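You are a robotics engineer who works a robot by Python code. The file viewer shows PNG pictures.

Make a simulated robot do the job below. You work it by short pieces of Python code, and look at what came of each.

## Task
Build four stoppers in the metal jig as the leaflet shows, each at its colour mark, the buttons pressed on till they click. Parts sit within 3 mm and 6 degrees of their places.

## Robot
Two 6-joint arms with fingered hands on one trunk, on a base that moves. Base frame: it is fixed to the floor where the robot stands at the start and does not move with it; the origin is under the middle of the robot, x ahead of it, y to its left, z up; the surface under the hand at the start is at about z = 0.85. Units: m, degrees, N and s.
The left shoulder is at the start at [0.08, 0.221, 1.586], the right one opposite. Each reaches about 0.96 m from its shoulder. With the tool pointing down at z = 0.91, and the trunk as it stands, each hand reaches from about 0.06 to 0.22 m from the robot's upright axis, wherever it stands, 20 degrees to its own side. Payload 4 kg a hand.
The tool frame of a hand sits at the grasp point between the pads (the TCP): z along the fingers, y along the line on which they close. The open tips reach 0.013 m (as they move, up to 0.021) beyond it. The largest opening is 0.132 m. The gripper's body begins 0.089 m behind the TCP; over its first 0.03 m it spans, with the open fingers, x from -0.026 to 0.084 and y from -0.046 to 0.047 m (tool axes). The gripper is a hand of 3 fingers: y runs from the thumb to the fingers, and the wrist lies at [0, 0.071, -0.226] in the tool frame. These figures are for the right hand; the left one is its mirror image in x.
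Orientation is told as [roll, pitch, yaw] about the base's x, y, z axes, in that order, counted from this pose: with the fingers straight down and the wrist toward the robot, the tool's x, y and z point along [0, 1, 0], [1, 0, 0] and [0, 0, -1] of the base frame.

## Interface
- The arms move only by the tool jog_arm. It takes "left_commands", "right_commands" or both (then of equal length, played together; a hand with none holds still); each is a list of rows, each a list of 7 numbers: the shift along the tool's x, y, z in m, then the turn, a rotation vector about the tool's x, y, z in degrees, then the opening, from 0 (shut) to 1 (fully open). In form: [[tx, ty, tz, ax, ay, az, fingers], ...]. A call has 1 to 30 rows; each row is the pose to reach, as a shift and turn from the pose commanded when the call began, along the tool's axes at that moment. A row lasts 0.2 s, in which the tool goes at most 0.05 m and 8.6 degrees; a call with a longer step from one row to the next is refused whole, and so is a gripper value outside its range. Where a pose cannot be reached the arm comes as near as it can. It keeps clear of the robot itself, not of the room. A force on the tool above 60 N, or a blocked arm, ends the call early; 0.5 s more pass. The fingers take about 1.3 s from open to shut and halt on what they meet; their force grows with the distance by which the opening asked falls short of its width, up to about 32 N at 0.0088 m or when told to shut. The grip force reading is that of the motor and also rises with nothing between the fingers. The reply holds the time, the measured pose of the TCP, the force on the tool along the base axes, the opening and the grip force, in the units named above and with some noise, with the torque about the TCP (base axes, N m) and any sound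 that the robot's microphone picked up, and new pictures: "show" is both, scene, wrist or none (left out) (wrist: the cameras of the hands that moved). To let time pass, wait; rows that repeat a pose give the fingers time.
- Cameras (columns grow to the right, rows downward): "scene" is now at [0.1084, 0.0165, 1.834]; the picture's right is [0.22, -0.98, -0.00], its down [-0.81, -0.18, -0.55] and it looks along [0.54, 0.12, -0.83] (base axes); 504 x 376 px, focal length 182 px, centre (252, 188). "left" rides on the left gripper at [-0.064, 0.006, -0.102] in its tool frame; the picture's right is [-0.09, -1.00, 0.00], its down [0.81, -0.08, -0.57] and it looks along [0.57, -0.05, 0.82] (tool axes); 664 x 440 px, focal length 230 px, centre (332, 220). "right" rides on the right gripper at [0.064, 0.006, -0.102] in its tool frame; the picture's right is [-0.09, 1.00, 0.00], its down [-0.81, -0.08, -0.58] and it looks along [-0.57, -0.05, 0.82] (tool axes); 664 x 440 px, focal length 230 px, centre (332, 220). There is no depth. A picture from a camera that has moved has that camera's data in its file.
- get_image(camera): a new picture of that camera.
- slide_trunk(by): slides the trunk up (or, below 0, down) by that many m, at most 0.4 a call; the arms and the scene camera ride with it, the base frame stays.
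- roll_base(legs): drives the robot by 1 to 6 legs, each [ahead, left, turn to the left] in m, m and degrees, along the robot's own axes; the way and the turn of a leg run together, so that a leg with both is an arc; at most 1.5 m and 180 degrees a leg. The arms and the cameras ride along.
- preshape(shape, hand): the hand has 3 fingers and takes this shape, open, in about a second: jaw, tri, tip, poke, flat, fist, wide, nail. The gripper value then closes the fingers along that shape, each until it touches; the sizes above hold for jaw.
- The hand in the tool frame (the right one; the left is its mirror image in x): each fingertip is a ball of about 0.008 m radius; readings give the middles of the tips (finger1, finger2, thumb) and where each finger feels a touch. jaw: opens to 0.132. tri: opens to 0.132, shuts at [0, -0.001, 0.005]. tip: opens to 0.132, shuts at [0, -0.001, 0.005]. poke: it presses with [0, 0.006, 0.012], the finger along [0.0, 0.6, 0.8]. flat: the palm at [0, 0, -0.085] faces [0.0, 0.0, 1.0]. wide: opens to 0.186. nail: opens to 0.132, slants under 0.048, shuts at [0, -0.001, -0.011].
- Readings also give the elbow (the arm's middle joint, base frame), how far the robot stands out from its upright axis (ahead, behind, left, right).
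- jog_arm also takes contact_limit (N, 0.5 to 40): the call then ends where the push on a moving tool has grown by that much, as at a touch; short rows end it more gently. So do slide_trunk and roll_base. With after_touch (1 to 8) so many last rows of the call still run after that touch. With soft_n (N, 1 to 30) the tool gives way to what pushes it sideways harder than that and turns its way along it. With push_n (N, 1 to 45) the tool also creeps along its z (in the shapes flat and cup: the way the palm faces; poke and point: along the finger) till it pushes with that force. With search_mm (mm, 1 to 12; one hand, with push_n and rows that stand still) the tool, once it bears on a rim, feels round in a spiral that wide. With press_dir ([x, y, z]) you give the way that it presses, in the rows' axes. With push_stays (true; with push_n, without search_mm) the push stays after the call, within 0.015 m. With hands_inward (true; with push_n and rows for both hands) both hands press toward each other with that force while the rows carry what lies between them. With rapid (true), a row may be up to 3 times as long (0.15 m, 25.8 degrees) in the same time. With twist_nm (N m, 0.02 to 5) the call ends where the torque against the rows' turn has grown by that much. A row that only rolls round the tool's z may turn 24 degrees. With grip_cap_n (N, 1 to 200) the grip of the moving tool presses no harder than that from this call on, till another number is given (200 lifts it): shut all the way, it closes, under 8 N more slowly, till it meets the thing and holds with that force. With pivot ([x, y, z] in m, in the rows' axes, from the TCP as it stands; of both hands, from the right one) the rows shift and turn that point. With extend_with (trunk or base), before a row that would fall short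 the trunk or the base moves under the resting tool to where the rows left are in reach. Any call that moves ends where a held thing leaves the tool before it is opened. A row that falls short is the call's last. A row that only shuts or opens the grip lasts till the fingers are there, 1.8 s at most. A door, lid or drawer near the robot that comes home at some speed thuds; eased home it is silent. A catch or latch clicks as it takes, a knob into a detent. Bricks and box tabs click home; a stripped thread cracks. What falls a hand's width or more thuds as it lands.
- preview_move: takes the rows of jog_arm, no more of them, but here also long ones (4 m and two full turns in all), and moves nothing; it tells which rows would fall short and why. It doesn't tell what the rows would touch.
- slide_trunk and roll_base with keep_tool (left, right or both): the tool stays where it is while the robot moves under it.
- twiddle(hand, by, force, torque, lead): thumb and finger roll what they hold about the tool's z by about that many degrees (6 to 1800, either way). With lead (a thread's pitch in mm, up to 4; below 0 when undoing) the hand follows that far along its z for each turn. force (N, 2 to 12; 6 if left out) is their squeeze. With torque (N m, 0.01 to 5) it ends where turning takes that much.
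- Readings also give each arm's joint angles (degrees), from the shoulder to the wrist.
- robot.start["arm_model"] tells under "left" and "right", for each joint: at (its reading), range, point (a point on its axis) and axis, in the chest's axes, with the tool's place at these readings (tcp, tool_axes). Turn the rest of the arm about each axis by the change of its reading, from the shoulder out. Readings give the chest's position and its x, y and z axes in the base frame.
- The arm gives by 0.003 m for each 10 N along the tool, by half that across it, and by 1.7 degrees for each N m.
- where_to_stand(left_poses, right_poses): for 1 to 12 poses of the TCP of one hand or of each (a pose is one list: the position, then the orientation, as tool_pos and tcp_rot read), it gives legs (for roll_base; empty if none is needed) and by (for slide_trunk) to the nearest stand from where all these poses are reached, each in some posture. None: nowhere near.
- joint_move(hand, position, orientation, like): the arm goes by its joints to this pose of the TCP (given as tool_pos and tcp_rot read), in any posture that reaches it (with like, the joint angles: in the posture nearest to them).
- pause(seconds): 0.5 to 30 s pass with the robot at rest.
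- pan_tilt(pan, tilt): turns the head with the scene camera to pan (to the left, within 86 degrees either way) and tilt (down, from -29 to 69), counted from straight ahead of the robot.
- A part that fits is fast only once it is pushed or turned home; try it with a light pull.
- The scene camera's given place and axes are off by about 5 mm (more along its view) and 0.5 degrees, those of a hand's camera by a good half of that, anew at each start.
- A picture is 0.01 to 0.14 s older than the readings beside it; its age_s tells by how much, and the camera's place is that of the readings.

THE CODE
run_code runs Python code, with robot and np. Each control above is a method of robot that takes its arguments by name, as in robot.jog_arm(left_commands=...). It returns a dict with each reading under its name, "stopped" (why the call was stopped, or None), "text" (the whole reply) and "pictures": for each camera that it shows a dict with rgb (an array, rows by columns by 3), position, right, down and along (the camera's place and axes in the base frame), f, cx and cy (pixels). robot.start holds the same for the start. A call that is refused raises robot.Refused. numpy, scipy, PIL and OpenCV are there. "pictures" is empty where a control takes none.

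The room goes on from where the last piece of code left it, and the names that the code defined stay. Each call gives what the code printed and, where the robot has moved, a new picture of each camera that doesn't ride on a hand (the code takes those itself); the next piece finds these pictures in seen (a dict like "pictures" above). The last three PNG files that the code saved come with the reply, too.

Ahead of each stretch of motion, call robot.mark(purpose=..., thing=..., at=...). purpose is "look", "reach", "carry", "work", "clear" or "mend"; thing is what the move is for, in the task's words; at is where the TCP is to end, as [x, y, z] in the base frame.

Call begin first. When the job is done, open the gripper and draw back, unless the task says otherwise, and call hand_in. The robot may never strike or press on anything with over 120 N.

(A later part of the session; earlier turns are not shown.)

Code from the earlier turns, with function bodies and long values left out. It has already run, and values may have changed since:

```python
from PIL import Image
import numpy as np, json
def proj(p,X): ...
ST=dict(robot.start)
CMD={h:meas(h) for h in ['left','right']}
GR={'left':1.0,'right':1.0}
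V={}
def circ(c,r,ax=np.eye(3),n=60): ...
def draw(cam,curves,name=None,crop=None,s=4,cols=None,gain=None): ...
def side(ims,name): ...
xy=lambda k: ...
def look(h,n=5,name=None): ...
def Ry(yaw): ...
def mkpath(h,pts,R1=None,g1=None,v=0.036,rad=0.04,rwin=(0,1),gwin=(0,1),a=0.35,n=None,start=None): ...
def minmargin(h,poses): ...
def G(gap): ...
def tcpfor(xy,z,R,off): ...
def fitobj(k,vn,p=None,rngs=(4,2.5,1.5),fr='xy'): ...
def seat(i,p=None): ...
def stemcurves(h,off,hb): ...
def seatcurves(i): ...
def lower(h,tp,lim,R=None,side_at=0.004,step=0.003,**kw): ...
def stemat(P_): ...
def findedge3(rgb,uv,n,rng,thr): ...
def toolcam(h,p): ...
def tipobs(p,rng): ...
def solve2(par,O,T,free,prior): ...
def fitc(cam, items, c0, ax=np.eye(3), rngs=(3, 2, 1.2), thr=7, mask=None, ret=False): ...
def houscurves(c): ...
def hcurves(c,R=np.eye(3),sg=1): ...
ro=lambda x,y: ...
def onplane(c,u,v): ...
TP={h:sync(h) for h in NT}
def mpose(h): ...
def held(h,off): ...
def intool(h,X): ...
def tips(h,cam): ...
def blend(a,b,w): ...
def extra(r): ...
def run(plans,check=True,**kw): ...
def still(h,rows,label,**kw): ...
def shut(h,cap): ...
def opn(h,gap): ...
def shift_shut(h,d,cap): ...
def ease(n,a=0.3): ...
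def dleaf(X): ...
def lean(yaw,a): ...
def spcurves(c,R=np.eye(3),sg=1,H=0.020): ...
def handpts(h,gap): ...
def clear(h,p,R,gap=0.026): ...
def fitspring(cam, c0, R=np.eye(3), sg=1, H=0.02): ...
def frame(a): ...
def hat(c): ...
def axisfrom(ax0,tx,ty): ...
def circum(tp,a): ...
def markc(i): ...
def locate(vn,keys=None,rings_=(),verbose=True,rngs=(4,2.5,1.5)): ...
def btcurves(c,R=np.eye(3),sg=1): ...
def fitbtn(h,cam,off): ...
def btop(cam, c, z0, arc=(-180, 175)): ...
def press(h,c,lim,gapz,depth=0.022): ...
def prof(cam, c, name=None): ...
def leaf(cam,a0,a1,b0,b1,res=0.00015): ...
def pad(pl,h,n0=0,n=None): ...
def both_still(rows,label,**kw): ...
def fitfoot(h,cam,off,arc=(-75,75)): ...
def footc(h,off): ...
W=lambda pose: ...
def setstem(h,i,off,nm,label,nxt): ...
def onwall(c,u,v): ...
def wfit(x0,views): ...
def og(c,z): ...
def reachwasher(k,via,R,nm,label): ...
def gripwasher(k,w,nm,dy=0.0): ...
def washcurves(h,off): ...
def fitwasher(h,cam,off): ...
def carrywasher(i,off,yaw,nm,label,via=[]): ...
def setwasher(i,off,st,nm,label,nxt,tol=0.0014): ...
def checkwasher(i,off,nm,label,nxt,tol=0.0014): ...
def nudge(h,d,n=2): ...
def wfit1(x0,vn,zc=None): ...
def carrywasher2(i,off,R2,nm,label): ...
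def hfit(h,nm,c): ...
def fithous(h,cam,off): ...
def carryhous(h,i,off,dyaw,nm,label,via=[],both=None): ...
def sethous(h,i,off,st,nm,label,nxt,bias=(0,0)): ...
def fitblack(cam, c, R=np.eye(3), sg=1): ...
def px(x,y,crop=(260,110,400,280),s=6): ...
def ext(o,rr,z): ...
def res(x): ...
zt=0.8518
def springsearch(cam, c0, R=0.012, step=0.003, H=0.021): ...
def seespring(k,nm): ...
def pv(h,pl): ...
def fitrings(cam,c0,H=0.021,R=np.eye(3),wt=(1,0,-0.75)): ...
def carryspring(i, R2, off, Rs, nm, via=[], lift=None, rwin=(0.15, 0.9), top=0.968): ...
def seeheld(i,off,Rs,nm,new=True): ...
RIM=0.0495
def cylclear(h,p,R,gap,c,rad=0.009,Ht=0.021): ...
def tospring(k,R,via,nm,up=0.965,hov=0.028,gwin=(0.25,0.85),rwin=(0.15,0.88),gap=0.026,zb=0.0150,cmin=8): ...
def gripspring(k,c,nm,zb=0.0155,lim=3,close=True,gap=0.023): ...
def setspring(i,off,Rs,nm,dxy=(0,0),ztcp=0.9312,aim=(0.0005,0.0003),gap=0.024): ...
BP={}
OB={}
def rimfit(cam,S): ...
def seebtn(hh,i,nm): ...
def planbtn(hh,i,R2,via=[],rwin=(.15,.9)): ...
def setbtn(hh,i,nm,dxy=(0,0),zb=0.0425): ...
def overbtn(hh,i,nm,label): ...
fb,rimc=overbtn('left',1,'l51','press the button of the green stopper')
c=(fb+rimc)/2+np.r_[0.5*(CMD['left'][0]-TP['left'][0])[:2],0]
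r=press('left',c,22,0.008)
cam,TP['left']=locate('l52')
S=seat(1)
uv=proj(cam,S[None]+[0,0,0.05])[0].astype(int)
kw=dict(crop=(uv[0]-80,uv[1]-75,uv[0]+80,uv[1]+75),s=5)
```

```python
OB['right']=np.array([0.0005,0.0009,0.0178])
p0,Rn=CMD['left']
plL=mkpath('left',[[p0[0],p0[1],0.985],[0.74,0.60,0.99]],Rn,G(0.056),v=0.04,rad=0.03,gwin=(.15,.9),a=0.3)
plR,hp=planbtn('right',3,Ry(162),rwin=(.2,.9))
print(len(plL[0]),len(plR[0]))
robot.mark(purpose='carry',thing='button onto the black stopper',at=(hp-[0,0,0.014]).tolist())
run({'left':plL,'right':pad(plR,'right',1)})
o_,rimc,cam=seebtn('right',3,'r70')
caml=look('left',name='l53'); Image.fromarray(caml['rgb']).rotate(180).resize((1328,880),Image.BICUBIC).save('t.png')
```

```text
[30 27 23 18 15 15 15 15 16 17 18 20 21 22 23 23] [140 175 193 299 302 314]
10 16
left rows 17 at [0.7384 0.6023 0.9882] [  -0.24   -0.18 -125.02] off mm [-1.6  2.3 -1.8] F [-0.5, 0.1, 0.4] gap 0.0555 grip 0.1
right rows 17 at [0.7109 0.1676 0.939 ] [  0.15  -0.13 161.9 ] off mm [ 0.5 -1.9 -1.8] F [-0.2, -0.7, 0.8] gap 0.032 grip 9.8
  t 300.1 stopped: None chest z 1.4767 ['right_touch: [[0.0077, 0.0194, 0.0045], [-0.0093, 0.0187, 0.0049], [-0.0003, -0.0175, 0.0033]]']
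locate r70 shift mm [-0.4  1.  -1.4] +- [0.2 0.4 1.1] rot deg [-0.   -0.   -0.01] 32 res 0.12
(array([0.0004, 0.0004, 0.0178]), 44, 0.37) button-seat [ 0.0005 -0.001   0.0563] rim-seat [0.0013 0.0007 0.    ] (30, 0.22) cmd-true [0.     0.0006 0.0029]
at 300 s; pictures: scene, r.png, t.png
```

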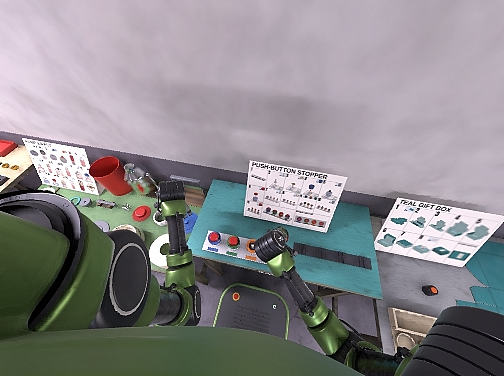

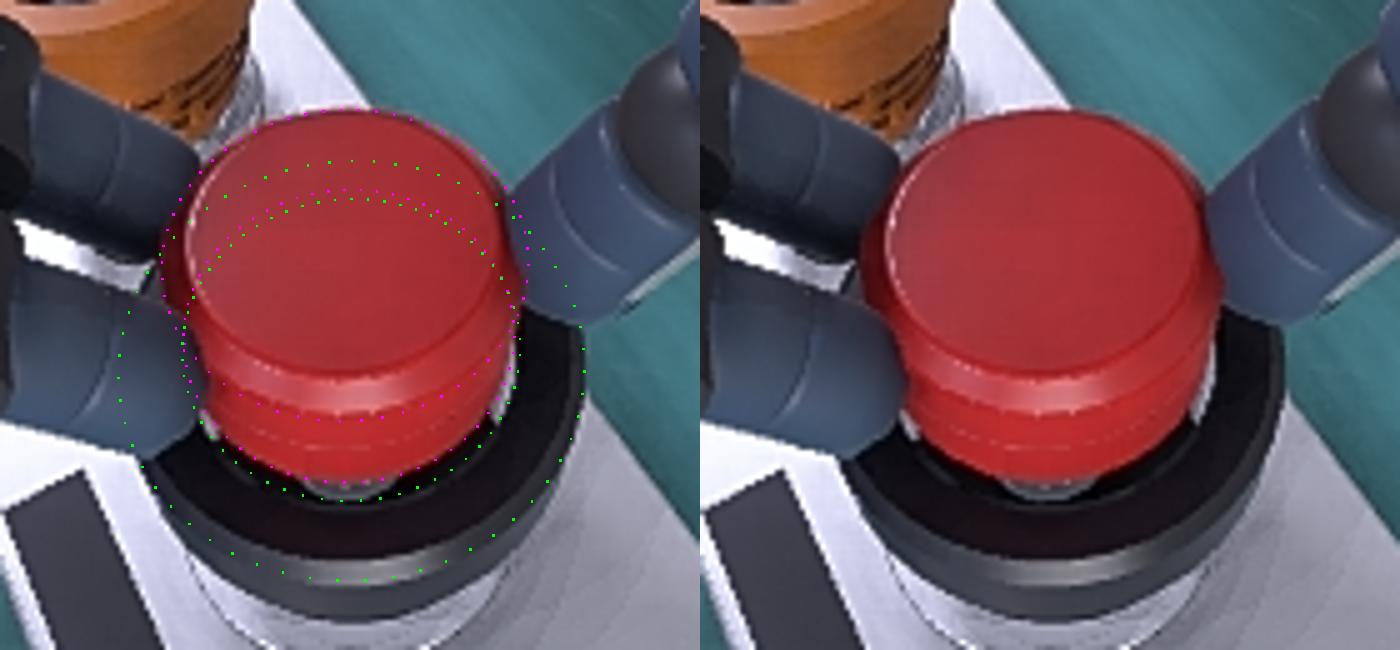

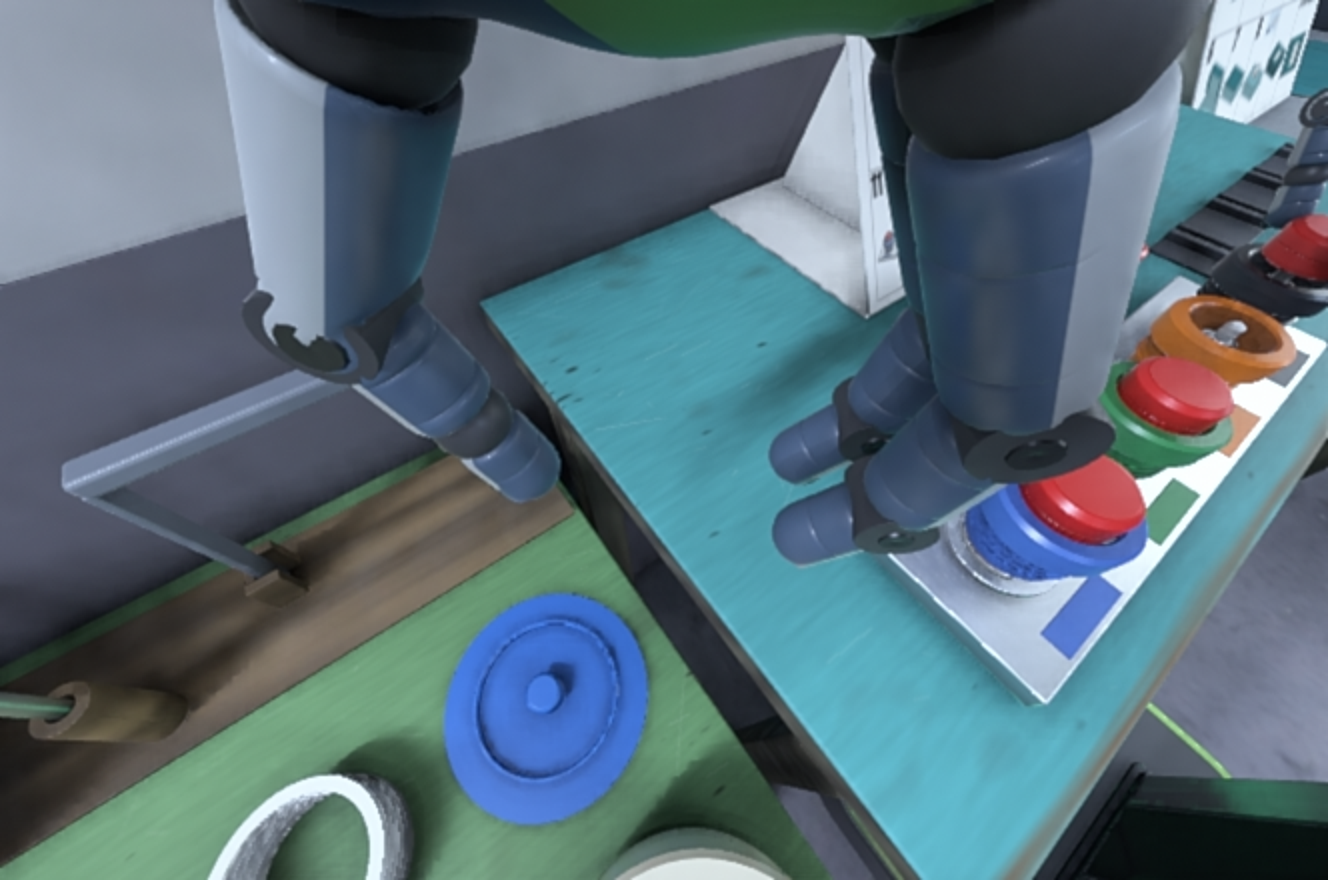

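```python
OB['right']=np.array([0.0004,0.0006,0.0178])
nudge('right',[0.0004,0.0006,-0.0035],n=2)
o_,rimc,cam=seebtn('right',3,'r71')
```

```text
right rows 2 at [0.7138 0.1697 0.9354] [  0.18  -0.24 161.78] off mm [ 2.9 -0.1 -1.7] F [0.7, 0.9, -0.6] gap 0.032 grip 9.8
  t 300.8 stopped: None chest z 1.4767 ['right_touch: [[0.0083, 0.0191, 0.0048], [-0.0089, 0.019, 0.0051], [-0.0007, -0.0186, 0.0039]]']
locate r71 shift mm [-2.3  0.7 -1. ] +- [0.2 0.4 1. ] rot deg [ 0.    0.   -0.01] 32 res 0.11
(array([0.0004, 0.0004, 0.0178]), 44, 0.36) button-seat [0.0015 0.0008 0.0531] rim-seat [0.0012 0.0004 0.    ] (33, 0.22) cmd-true [-0.0002 -0.0006  0.0024]
at 301 s; pictures: scene, r.png
```

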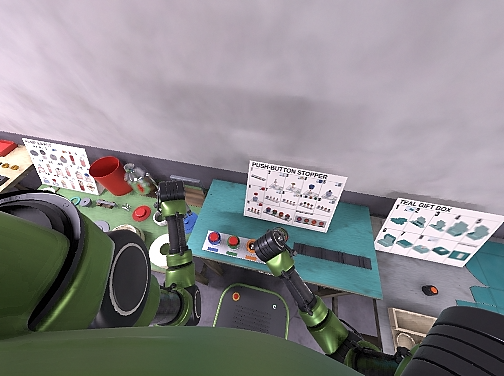

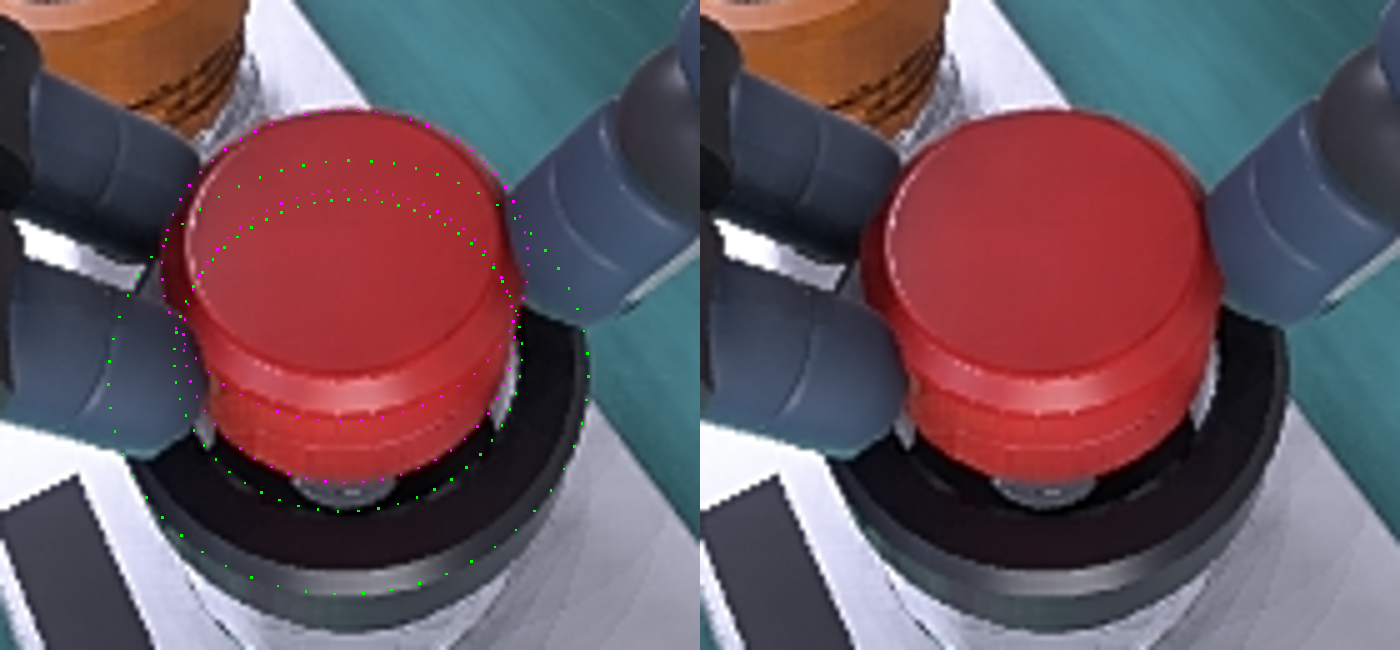

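```python
r,o_,rimc=setbtn('right',3,'r72',dxy=(-0.0002,-0.0002),zb=0.041)
```

```text
right rows 7 at [0.711  0.1713 0.9289] [  0.01  -0.3  161.89] off mm [-0.1  1.7  4.1] F [0.2, -0.1, -0.3] gap 0.032 grip 10.1
  t 302.7 stopped: stopped in row 7 (right hand): the force on the tool changed by as much as was asked; the  chest z 1.4767 ['right_touch: [[0.008, 0.0195, 0.0035], [-0.0087, 0.0195, 0.0058], [-0.0008, -0.0181, 0.0046]]']
locate r72 shift mm [-0.2 -0.8 -1.6] +- [0.2 0.4 1. ] rot deg [-0.01 -0.   -0.  ] 32 res 0.12
(array([0.0001, 0.0005, 0.0178]), 33, 0.29) button-seat [0.0008 0.0013 0.0459] rim-seat [0.0014 0.0018 0.    ] (39, 0.18) cmd-true [0.0002 0.0008 0.0016]
at 303 s; pictures: scene, r.png
```

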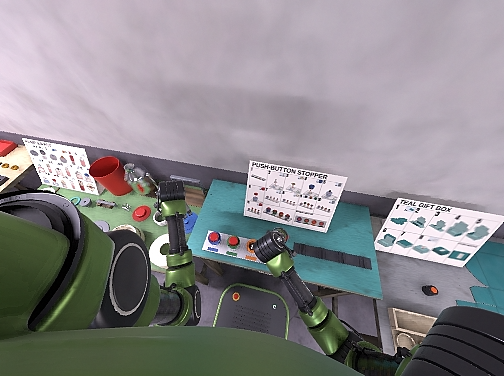

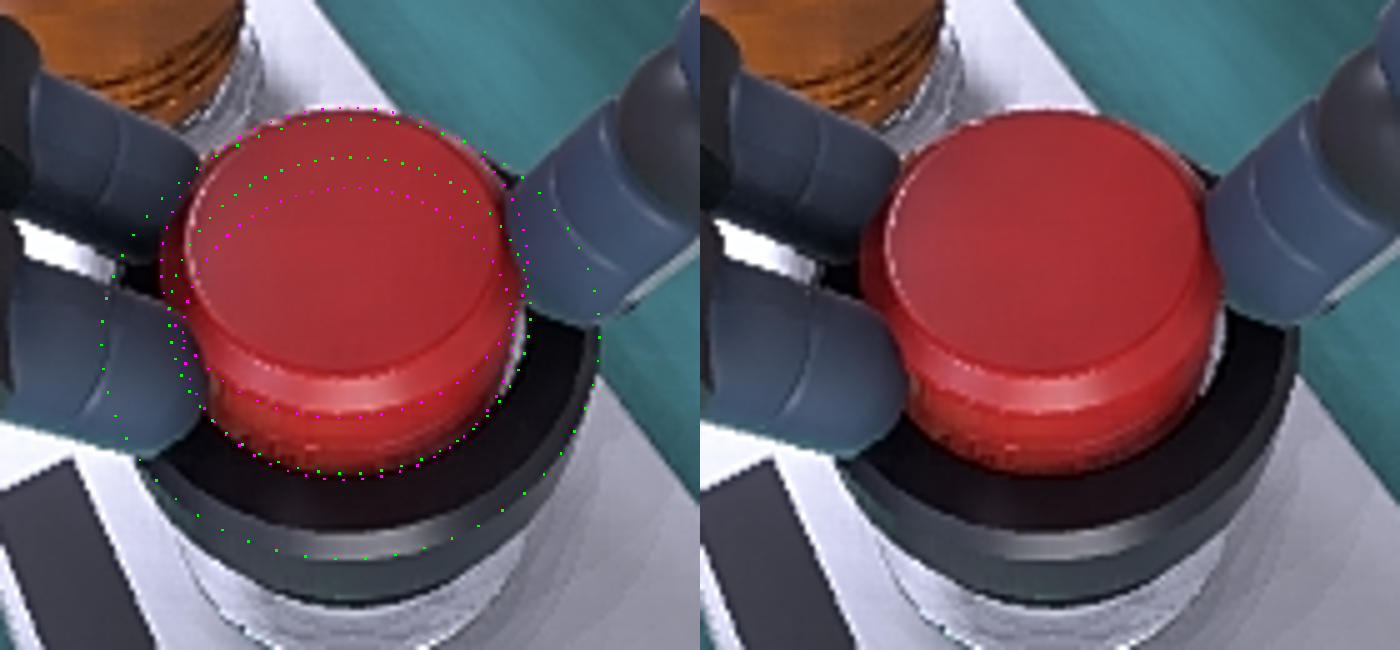

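```python
fb,rimc=overbtn('right',3,'r73','press the button of the black stopper')
```

```text
open [0.711  0.1695 0.9277] off mm [ 0.  -1.8 -1.2] gap 0.0458 grip 0.0 F [0.2, -0.2, -0.3] tips [[0.0114, 0.031, 0.0049], [-0.0114, 0.0302, 0.0041], [-0.0002, -0.0323, 0.0039]] None []
locate r73a shift mm [ 0.   0.4 -0.9] +- [0.2 0.3 1. ] rot deg [ 0.  -0.   0.1] 37 res 0.12
button [0.0001 0.0002 0.    ] (40, 0.11) rim [0.0007 0.0009 0.    ]
right rows 6 at [0.7094 0.1698 0.9498] [  0.08  -0.22 161.81] off mm [-1.6 -1.  -1.7] F [-1.2, 0.0, 0.3] gap 0.0 grip 10.1
  t 307.9 stopped: None chest z 1.4767 []
locate r73b shift mm [ 0.8  0.2 -0.8] +- [0.2 0.4 0.9] rot deg [-0.   -0.01 -0.01] 39 res 0.11
rim [0.0008 0.0008 0.    ] tcp [0.0008 0.0007 0.0855] cmd-true [0.0006 0.0006 0.0023] [[0.0125, 0.0061, 0.0049], [-0.0122, 0.0052, 0.005], [0.0001, -0.0039, 0.0033]]
at 308 s; pictures: scene, r.png
```

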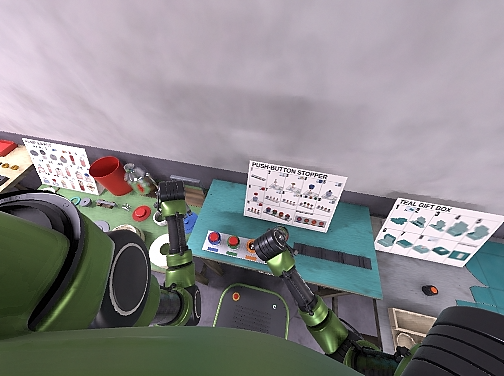

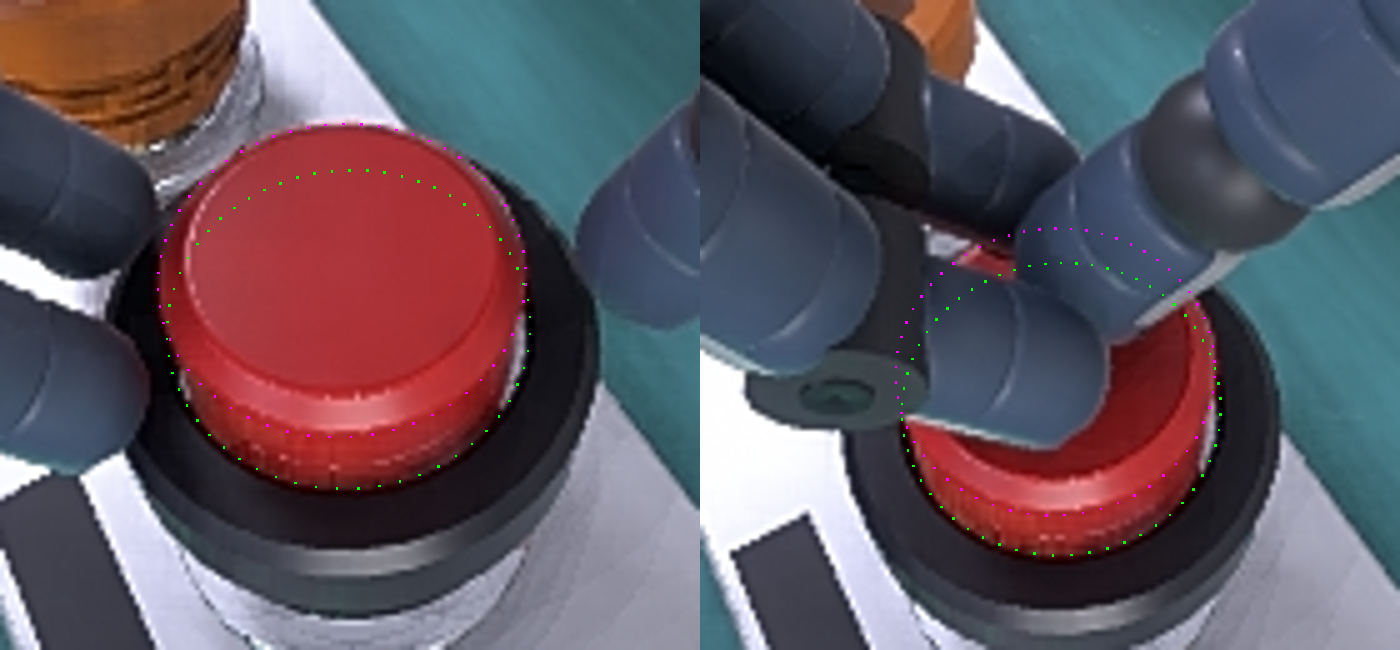

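```python
def pressbtn(hh,i,fb,rimc,nm,gapz):
    S=seat(i); c=(fb+rimc)/2+np.r_[0.4*(CMD[hh][0]-TP[hh][0])[:2],0]
    p0,Rn=CMD[hh]; c=c-Rn@np.array([0,0.0008,0])
    r=press(hh,c,22,gapz); print([l for l in r['text'].split('\n') if 'heard' in l or 'stopped' in l])
    look(hh,name=nm); cam,TP[hh]=locate(nm); print(TP[hh][0]-S)
    uv=proj(cam,S[None]+[0,0,0.05])[0].astype(int); kw=dict(crop=(uv[0]-80,uv[1]-75,uv[0]+80,uv[1]+75),s=5)
    draw(cam,[circ(rimc+[0,0,RIM],0.0208)],'r.png',cols=[(0,255,0)],**kw)
pressbtn('right',3,fb,rimc,'r74',0.006)
```

```text
right rows 13 at [0.7116 0.1665 0.9407] [ -0.16   0.01 161.72] off mm [-0.2 -3.  17.4] F [-0.2, -1.3, 3.8] gap 0.0 grip 10.0
  t 310.8 stopped: stopped in row 11 (right hand): the force on the tool changed by as much as was asked; the chest z 1.4765 ['heard: snap']
[[0.0125, 0.0046, 0.0052], [-0.0119, 0.003, 0.0047], [-0.0002, -0.0026, 0.0027]]
['heard: snap', "stopped in row 11 (right hand): the force on the tool changed by as much as was asked; the commanded pose now lies on the row's line, as far along as the tool got"]
locate r74 shift mm [ 0.1  1.3 -0.8] +- [0.2 0.4 1. ] rot deg [ 0.01 -0.    0.01] 32 res 0.12
[ 0.0023 -0.0015  0.0763]
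at 311 s; pictures: scene, r.png
```

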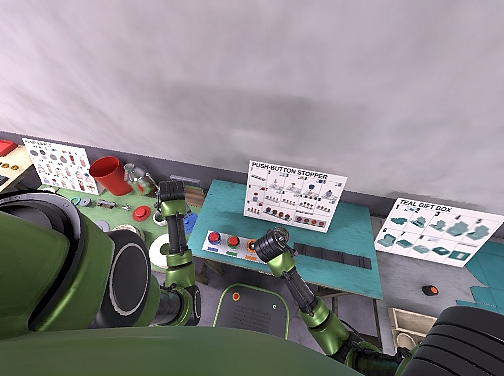

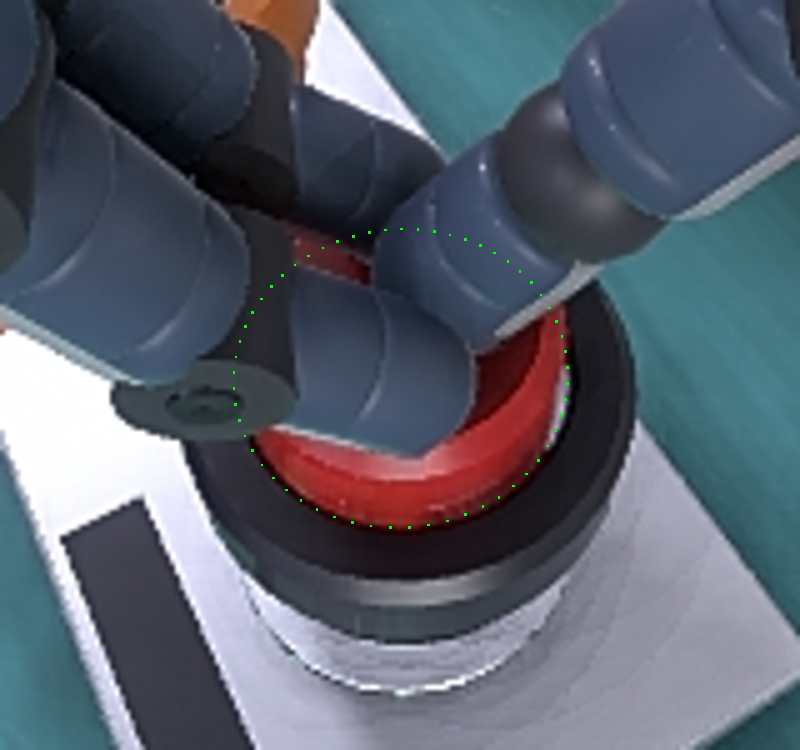

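```python
h='right'; p0,Rn=CMD[h]
def stopclear(h,p,R,gap):
    return min(cylclear(h,p,R,gap,seat(i),0.029,seat(i)[2]+0.05-zt) for i in range(4)),min(cylclear(h,p,R,gap,seat(i),0.0195,seat(i)[2]+0.063-zt) for i in (0,1,3))
for yaw in (110,118,125,132):
    R=Ry(yaw); gp=tcpfor(xy('B3'),zt,R,[0,0.001,0.020]); hp=gp+[0,0,0.028]
    pl=mkpath(h,[[p0[0],p0[1],0.968],[hp[0],hp[1],0.965],hp,gp],R,G(0.054),v=0.034,rad=0.025,rwin=(.2,.7),gwin=(.1,.7),a=0.26)
    print(yaw,minmargin(h,pl[0]),np.array([stopclear(h,p,R_,g_*.132) for (p,R_),g_ in zip(*pl)]).T.round().astype(int).tolist(),np.array([clear(h,p,R_,.056) for p,R_ in pl[0]]).min(0),pv(h,pl)[:80])
```

```text
110 [23 22 21 22 19 16 12  9  6  4  2  4  6  7  8  9  9] [[16, 24, 34, 40, 40, 40, 41, 44, 44, 38, 32, 28, 25, 24, 23, 23, 23], [3, 11, 21, 27, 27, 29, 32, 39, 42, 39, 37, 35, 33, 32, 32, 32, 32]] [ 52  80  92 237 228 221] every row is in reach
118 [23 22 21 20 17 14 11  9  6  9 11 13 14 14] [[18, 28, 39, 40, 40, 42, 45, 39, 29, 22, 19, 17, 17, 17], [4, 15, 26, 27, 29, 34, 41, 38, 32, 29, 27, 26, 26, 26]] [ 46  76  92 232 224 226] every row is in reach
125 [23 21 22 19 16 14 12 12 14 17 18 18] [[19, 33, 40, 40, 41, 45, 36, 22, 17, 13, 13, 13], [6, 20, 27, 28, 34, 41, 34, 28, 24, 22, 22, 22]] [ 42  72  92 228 221 226] every row is in reach
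132 [22 21 21 18 16 15 18 21 22 22] [[22, 38, 40, 41, 45, 28, 16, 11, 10, 10], [8, 25, 28, 34, 41, 28, 22, 19, 19, 19]] [ 37  69  92 225 219 226] every row is in reach
at 311 s; pictures: scene
```

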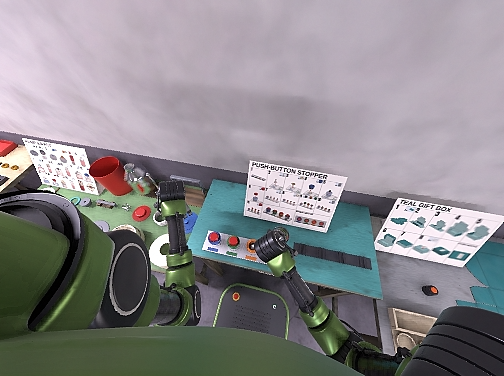

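```python
R=Ry(122); gp=tcpfor(xy('B3'),zt,R,[0,0.001,0.020]); hp=gp+[0,0,0.028]
pl=mkpath(h,[[p0[0],p0[1],0.970],[hp[0],hp[1],0.967],hp],R,G(0.054),v=0.034,rad=0.025,rwin=(.18,.85),gwin=(.1,.85),a=0.26)
print(minmargin(h,pl[0]),np.array([stopclear(h,p,R_,g_*.132) for (p,R_),g_ in zip(*pl)]).T.round().astype(int).tolist())
robot.mark(purpose='reach',thing='last button',at=gp.tolist())
run({h:pl})
cam=look(h,name='r75'); f=fitobj('B3','r75'); BP[h]=np.r_[f[0],zt]; print(f,f[0]-xy('B3')[:2],'in tool',intool(h,BP[h]),'cmd-meas',CMD[h][0]-TP[h][0])
draw(cam,btcurves(BP[h]),'r.png',crop=(0,0,664,440),s=2)
```

```text
[22 21 19 16 13 12 10 11 12 13] [[20, 37, 42, 42, 46, 44, 28, 20, 18, 18], [8, 24, 29, 31, 40, 41, 31, 27, 25, 25]]
right rows 10 at [0.8028 0.1337 0.8987] [  0.25   0.06 122.23] off mm [ 0.5  1.9 -1.1] F [0.1, -0.7, 0.9] gap 0.0526 grip 0.0
  t 313.1 stopped: None chest z 1.4774 []
(array([0.8011, 0.132 ]), 48, 0.2417895798795269) [-0.0007 -0.0007] in tool [ 0.0021 -0.0005  0.0469] cmd-meas [-0.0004 -0.0016  0.0009]
at 313 s; pictures: scene, r.png
```

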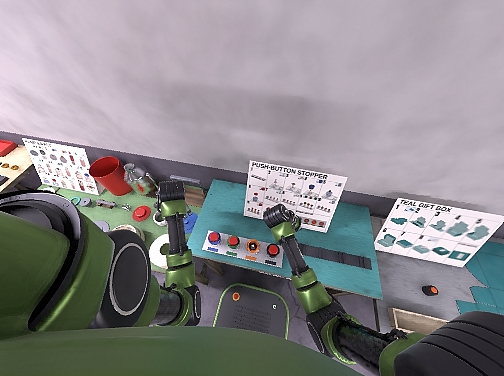

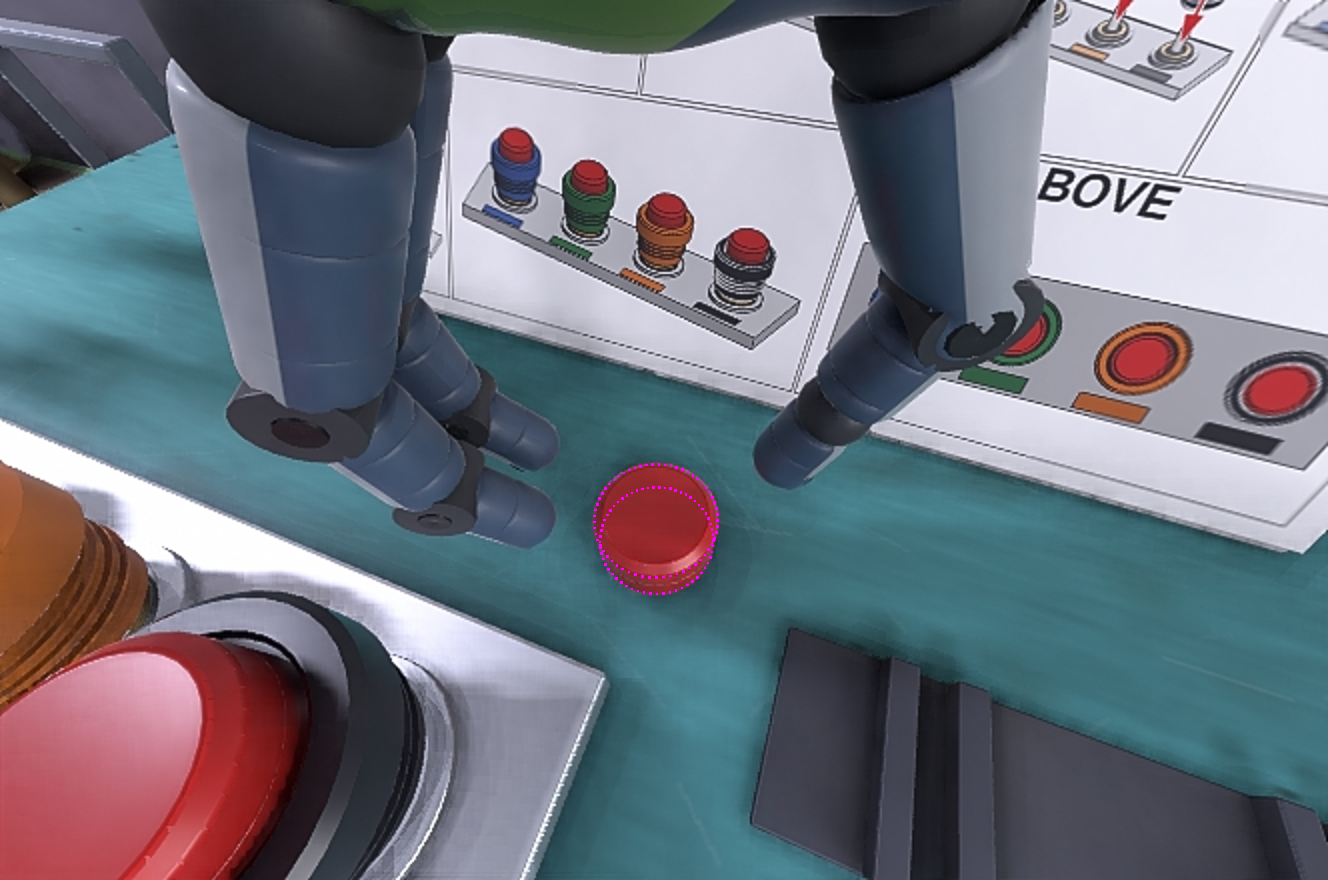

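```python
R=CMD[h][1]; gp=tcpfor(BP[h],zt,R,[0,0.0005,0.0203]); e_=CMD[h][0]-TP[h][0]; gp[:2]+=0.5*e_[:2]
r=run({h:mkpath(h,[gp],R,G(0.049),n=6,a=0.3,gwin=(0.3,1.0))},contact_limit=4)
cam=look(h,name='r76'); f=fitobj('B3','r76'); BP[h]=np.r_[f[0],zt]; t=intool(h,BP[h]); print(f,'in tool',t)
uv=proj(cam,BP[h][None]+[0,0,0.01])[0].astype(int); kw=dict(crop=(uv[0]-85,uv[1]-80,uv[0]+85,uv[1]+80),s=4)
ims=[draw(cam,btcurves(BP[h]),None,**kw)]
if r['stopped'] is None and abs(t[0])<0.0025 and abs(t[1])<0.003:
    r=shut(h,10); cam=look(h,name='r76b')
    print([(zz,)+fitbtn(h,cam,[0,0.0008,zz]) for zz in (0.016,0.017,0.018,0.019,0.020)])
    OB[h]=fitbtn(h,cam,[0,0.0008,0.018])[0]
    ims.append(draw(cam,btcurves(held(h,OB[h]),TP[h][1],-1),None,**kw))
side(ims,'r.png')
```

```text
right rows 6 at [0.7995 0.1334 0.8726] [  0.19  -0.01 122.18] off mm [-1.7  2.7  0.5] F [0.2, -0.1, 0.2] gap 0.0495 grip 0.1
  t 314.7 stopped: None chest z 1.4774 []
(array([0.8004, 0.1335]), 48, 0.43584798539840613) in tool [-0.0009 -0.0004  0.0208]
shut [0.7995 0.1335 0.8725] off mm [-1.5  2.3  0.3] gap 0.0307 grip 10.1 F [0.7, 0.7, 0.9] tips [[0.0124, 0.0237, 0.0043], [-0.0114, 0.026, 0.0058], [0.0, -0.0229, 0.0043]] None ['right_touch: [[0.0092, 0.0192, 0.0047], [-0.0094, 0.0204, 0.0047], [-0.0002, -0.0171, 0.0031]]']
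[(0.016, array([0.0013, 0.0013, 0.016 ]), 42, 0.38), (0.017, array([0.0008, 0.0011, 0.017 ]), 43, 0.18), (0.018, array([0.0003, 0.001 , 0.018 ]), 43, 0.18), (0.019, array([-0.0001,  0.0009,  0.019 ]), 43, 0.32), (0.02, array([-0.0004,  0.001 ,  0.02  ]), 24, 0.07)]
at 316 s; pictures: scene, r.png
```

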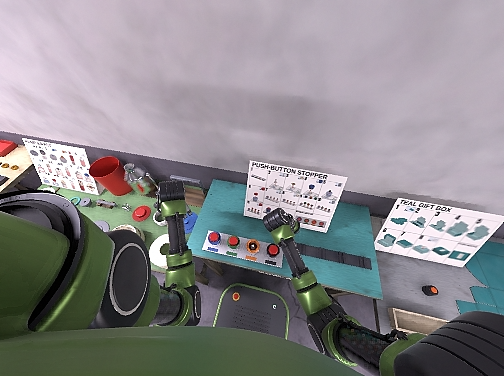

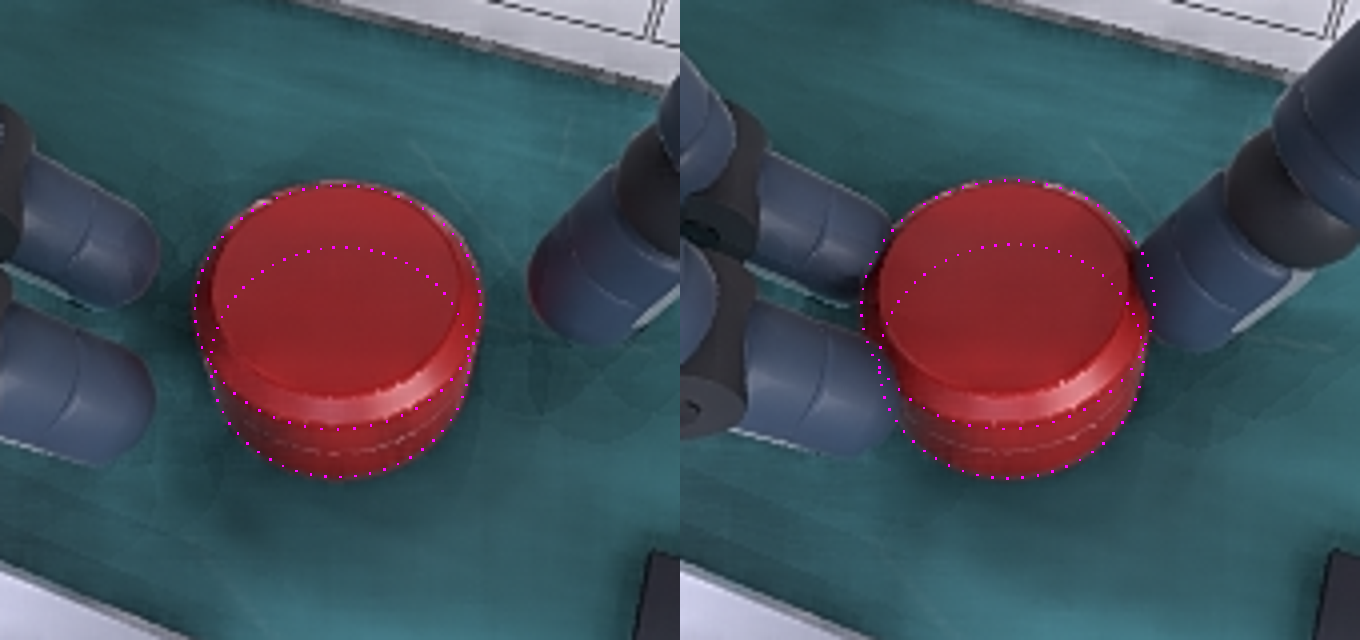

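```python
OB[h]=np.array([0.0003,0.001,0.018])
pl,hp=planbtn(h,2,Ry(170),rwin=(.15,.85))
sc=np.array([stopclear(h,p,R_,0.033) for p,R_ in pl[0]]); print(sc.T.round().astype(int).tolist())
assert sc.min()>8
robot.mark(purpose='carry',thing='button onto the orange stopper',at=(hp-[0,0,0.014]).tolist())
run({h:pl}); o_,rimc,cam=seebtn(h,2,'r77')
```

```text
[15 12 12 13 14 16 18 20 20 22 22] [ 52  79  98 232 223 228]
[[15, 21, 31, 42, 37, 38, 39, 40, 30, 16, 14], [24, 26, 34, 39, 28, 26, 33, 49, 53, 48, 47]]
right rows 11 at [0.6993 0.2601 0.9391] [  0.16   0.22 170.43] off mm [-1.2  1.1 -2. ] F [-0.2, 0.8, -0.1] gap 0.0308 grip 10.0
  t 319.0 stopped: None chest z 1.4774 ['right_touch: [[0.0089, 0.0183, 0.0051], [-0.0106, 0.0202, 0.0045], [-0.0005, -0.0171, 0.0037]]']
locate r77 shift mm [ 1.7 -0.5 -1.5] +- [0.2 0.2 0.5] rot deg [-0.03 -0.02 -0.03] 66 res 0.25
(array([0.0002, 0.0011, 0.018 ]), 44, 0.2) button-seat [0.0004 0.0006 0.056 ] rim-seat [ 0.0002 -0.0002  0.    ] (37, 0.35) cmd-true [-0.0006 -0.0004  0.0032]
at 319 s; pictures: scene, r.png
```

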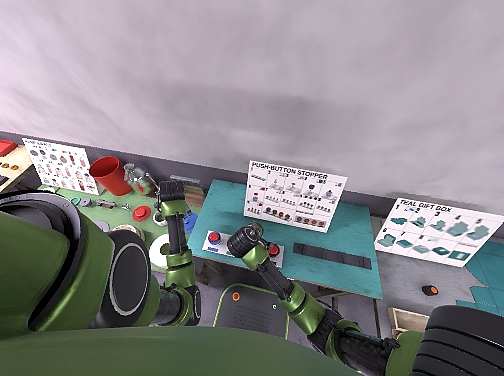

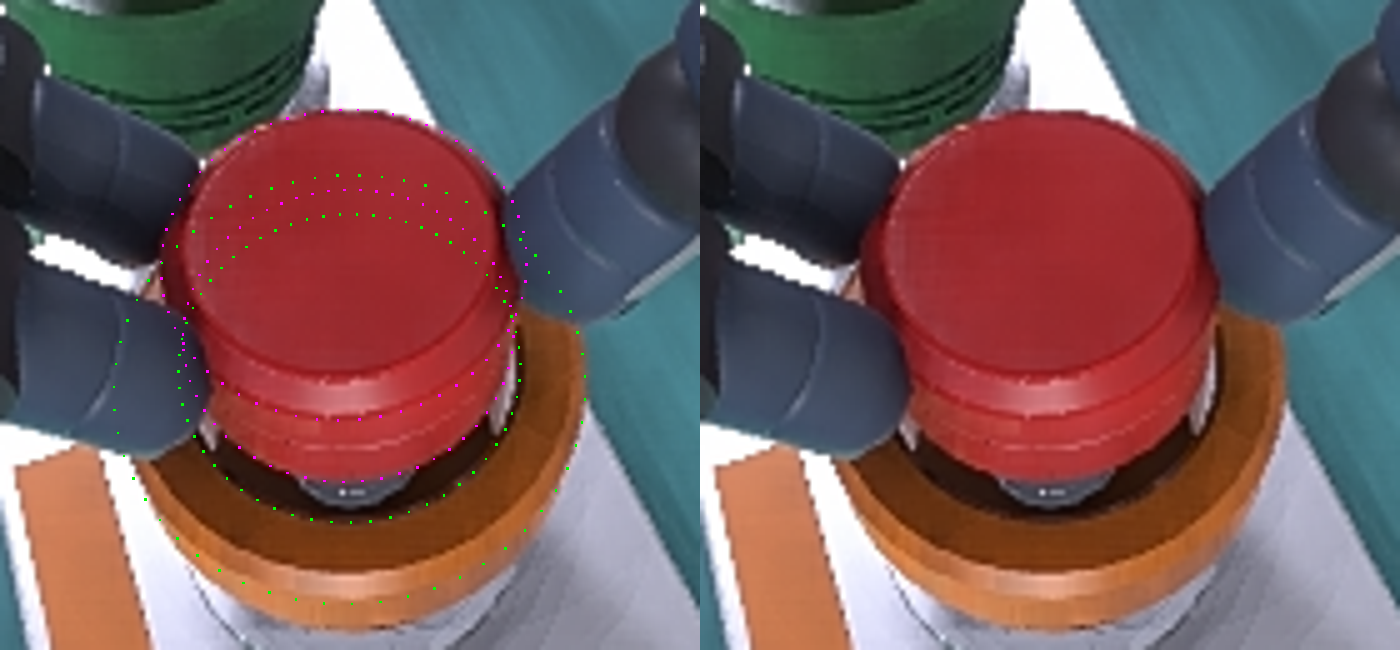

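```python
r,o_,rimc=setbtn('right',2,'r78',dxy=(0.0001,-0.0002),zb=0.041)
```

```text
right rows 8 at [0.7024 0.2604 0.9353] [  0.13   0.25 170.39] off mm [1.9 1.5 9.6] F [-0.7, 0.3, 1.0] gap 0.031 grip 10.5
  t 320.5 stopped: stopped in row 5 (right hand): the force on the tool changed by as much as was asked; the  chest z 1.4774 ['right_touch: [[0.0093, 0.0194, 0.0049], [-0.0105, 0.0196, 0.005], [0.0002, -0.0171, 0.0043]]']
locate r78 shift mm [-0.3 -0.8 -1. ] +- [0.2 0.2 0.5] rot deg [-0.04 -0.01 -0.01] 65 res 0.15
(array([0.0002, 0.0011, 0.018 ]), 44, 0.18) button-seat [0.0015 0.0007 0.0527] rim-seat [0.0007 0.0003 0.    ] (36, 0.35) cmd-true [0.0003 0.0008 0.001 ]
at 320 s; pictures: scene, r.png
```

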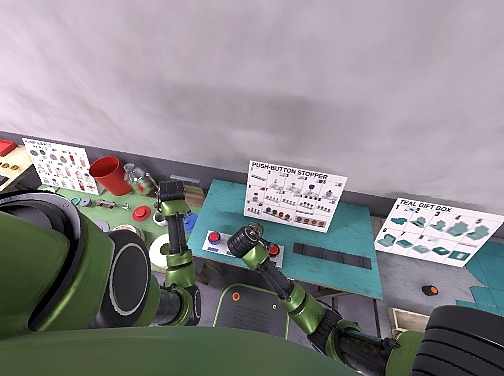

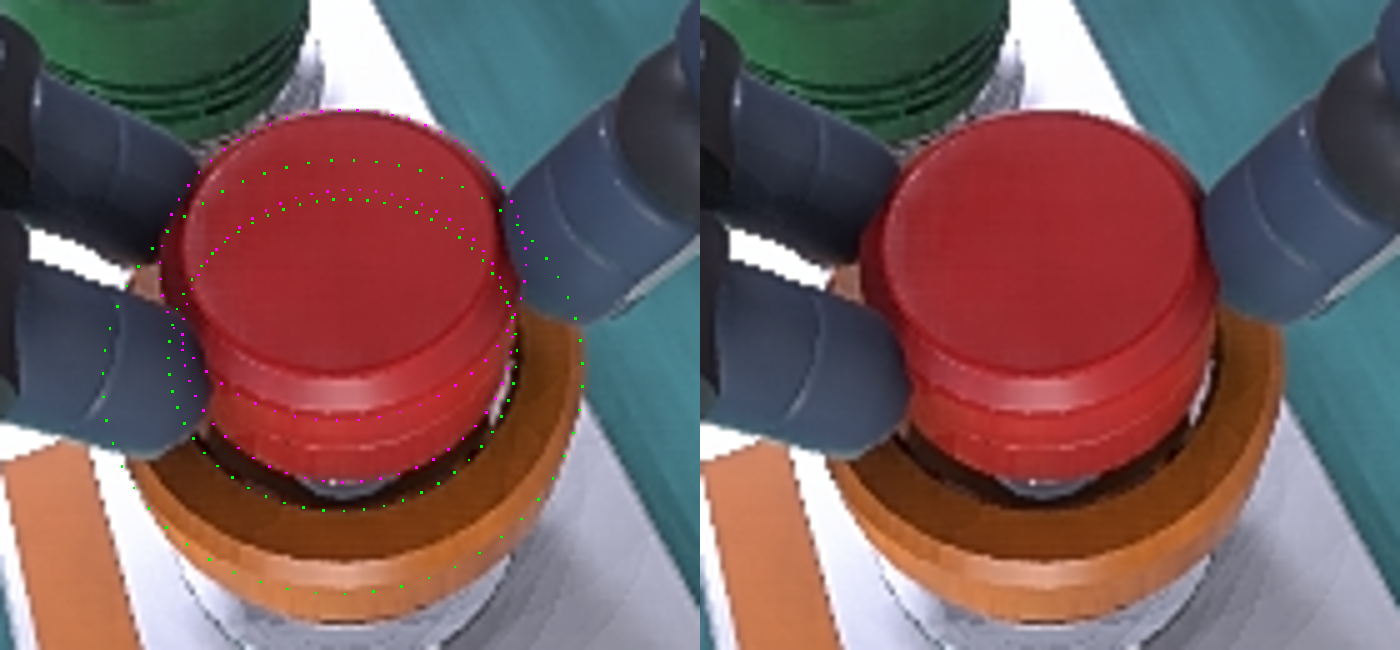

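```python
print(CMD[h][0],TP[h][0])
S=seat(2); p0,R=CMD[h]; dz=held(h,OB[h])[2]-S[2]-0.041
poses=[(p0+[-0.0008,-0.0003,0],R),(p0+[-0.0010,-0.0004,-0.0005],R)]+[(p0+[-0.0010,-0.0004,-z],R) for z in np.linspace(0.002,dz,6)]
r=run({h:(poses,[0.0]*len(poses))},contact_limit=3)
o_,rimc,cam=seebtn(h,2,'r79')
```

```text
[0.7024 0.2604 0.9353] [0.7021 0.2596 0.9343]
right rows 8 at [0.7007 0.2609 0.9347] [  0.14   0.22 170.41] off mm [-0.7  0.9 11.1] F [-0.9, 0.3, 0.1] gap 0.0316 grip 10.5
  t 322.1 stopped: stopped in row 6 (right hand): the force on the tool changed by as much as was asked; the  chest z 1.4774 ['right_touch: [[0.0092, 0.0188, 0.0054], [-0.0094, 0.0196, 0.0042], [-0.0001, -0.0164, 0.0044]]']
locate r79 shift mm [ 0.5 -0.9 -1.6] +- [0.2 0.2 0.5] rot deg [-0.06 -0.01 -0.04] 66 res 0.19
(array([0.0002, 0.001 , 0.018 ]), 44, 0.17) button-seat [0.0008 0.001  0.0515] rim-seat [0.0011 0.0013 0.    ] (35, 0.31) cmd-true [-0.0005  0.0009  0.0016]
at 322 s; pictures: scene, r.png
```

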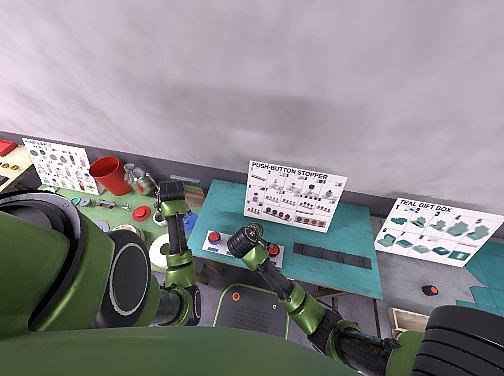

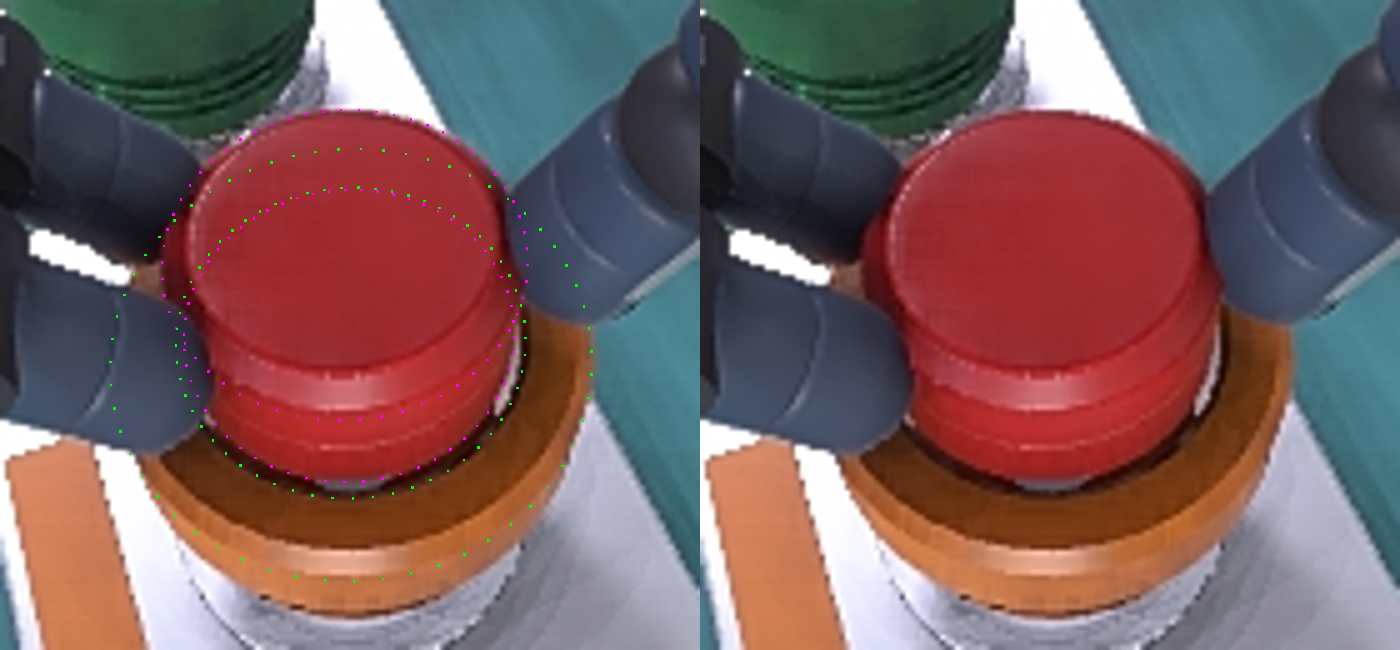

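```python
ims=[]
for nm,i in (('r66b',2),('r58b',3),('r62b',1),('r48a',2),('r49',2)):
    if nm not in V: continue
    try:
        cam,tp_=locate(nm); S=seat(i)
        t=fitc(cam,[(0.0039,0.0495,90,270)],S,thr=5,rngs=(2.5,1.5,1.2)); rim=rimfit(cam,S); print(nm,'tip',t[0]-S,t[1:],'rim',rim[0]-S,rim[1:])
        uv=proj(cam,S[None]+[0,0,0.045])[0].astype(int)
        ims.append(draw(cam,[circ(t[0]+[0,0,0.0495],0.0039),circ(S+[0,0,0.04],0.006),circ(rim[0]+[0,0,RIM],0.0208),circ(rim[0]+[0,0,RIM-.0025],0.029)],None,crop=(uv[0]-58,uv[1]-58,uv[0]+58,uv[1]+58),s=4,cols=[(255,0,255),(255,255,0),(0,255,0),(0,255,0)]))
    except Exception as ex: print(nm,ex)
o=Image.new('RGB',(464*3,464*2))
for j,im in enumerate(ims): o.paste(im,((j%3)*464,(j//3)*464))
o.save('s.png')
caml=look('left',name='l54'); caml,_=locate('l54'); S=seat(2)
uv=proj(caml,S[None]+[0,0,0.045])[0].astype(int); print(uv)
draw(caml,[circ(S+[0,0,RIM],0.0208),circ(seat(1)+[0,0,RIM],0.0208)],'t.png',crop=(max(0,uv[0]-60),uv[1]-60,uv[0]+70,uv[1]+50),s=8,cols=[(0,255,0)]*2)
```

```text
locate r66b shift mm [-0.9  0.9 -0.3] +- [0.2 0.2 0.5] rot deg [-0.02 -0.    0.01] 56 res 0.24
r66b tip [0.0005 0.0005 0.    ] (32, 0.17) rim [0.0003 0.0005 0.    ] (29, 0.42)
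locate r58b shift mm [-0.6  0.5 -0.9] +- [0.2 0.3 1. ] rot deg [-0.   -0.   -0.01] 32 res 0.13
r58b tip [0.0014 0.0002 0.    ] (31, 0.26) rim [0.0015 0.0004 0.    ] (33, 0.29)
locate r62b shift mm [ 1.   0.2 -1.7] +- [0.4 0.6 1. ] rot deg [-0.01 -0.01 -0.  ] 28 res 0.17
r62b tip [0.0001 0.0004 0.    ] (37, 0.09) rim [ 0.001  -0.0005  0.    ] (37, 0.28)
locate r48a shift mm [ 0.6  0.4 -1.4] +- [0.1 0.2 0.4] rot deg [-0.02 -0.01 -0.03] 86 res 0.25
r48a tip [0.0007 0.0013 0.    ] (37, 0.16) rim [0.0008 0.0017 0.    ] (45, 0.46)
locate r49 shift mm [-0.2 -1.  -1.4] +- [0.1 0.2 0.3] rot deg [-0.04 -0.01 -0.03] 101 res 0.25
r49 tip [0.0003 0.0008 0.    ] (37, 0.18) rim [0.0006 0.0009 0.    ] (41, 0.32)
locate l54 shift mm [ 0.6 -0.5 -0.9] +- [0.4 0.7 1. ] rot deg [ 0.03 -0.01 -0.03] 87 res 0.12
[ 50 273]
at 322 s; pictures: s.png, t.png
```

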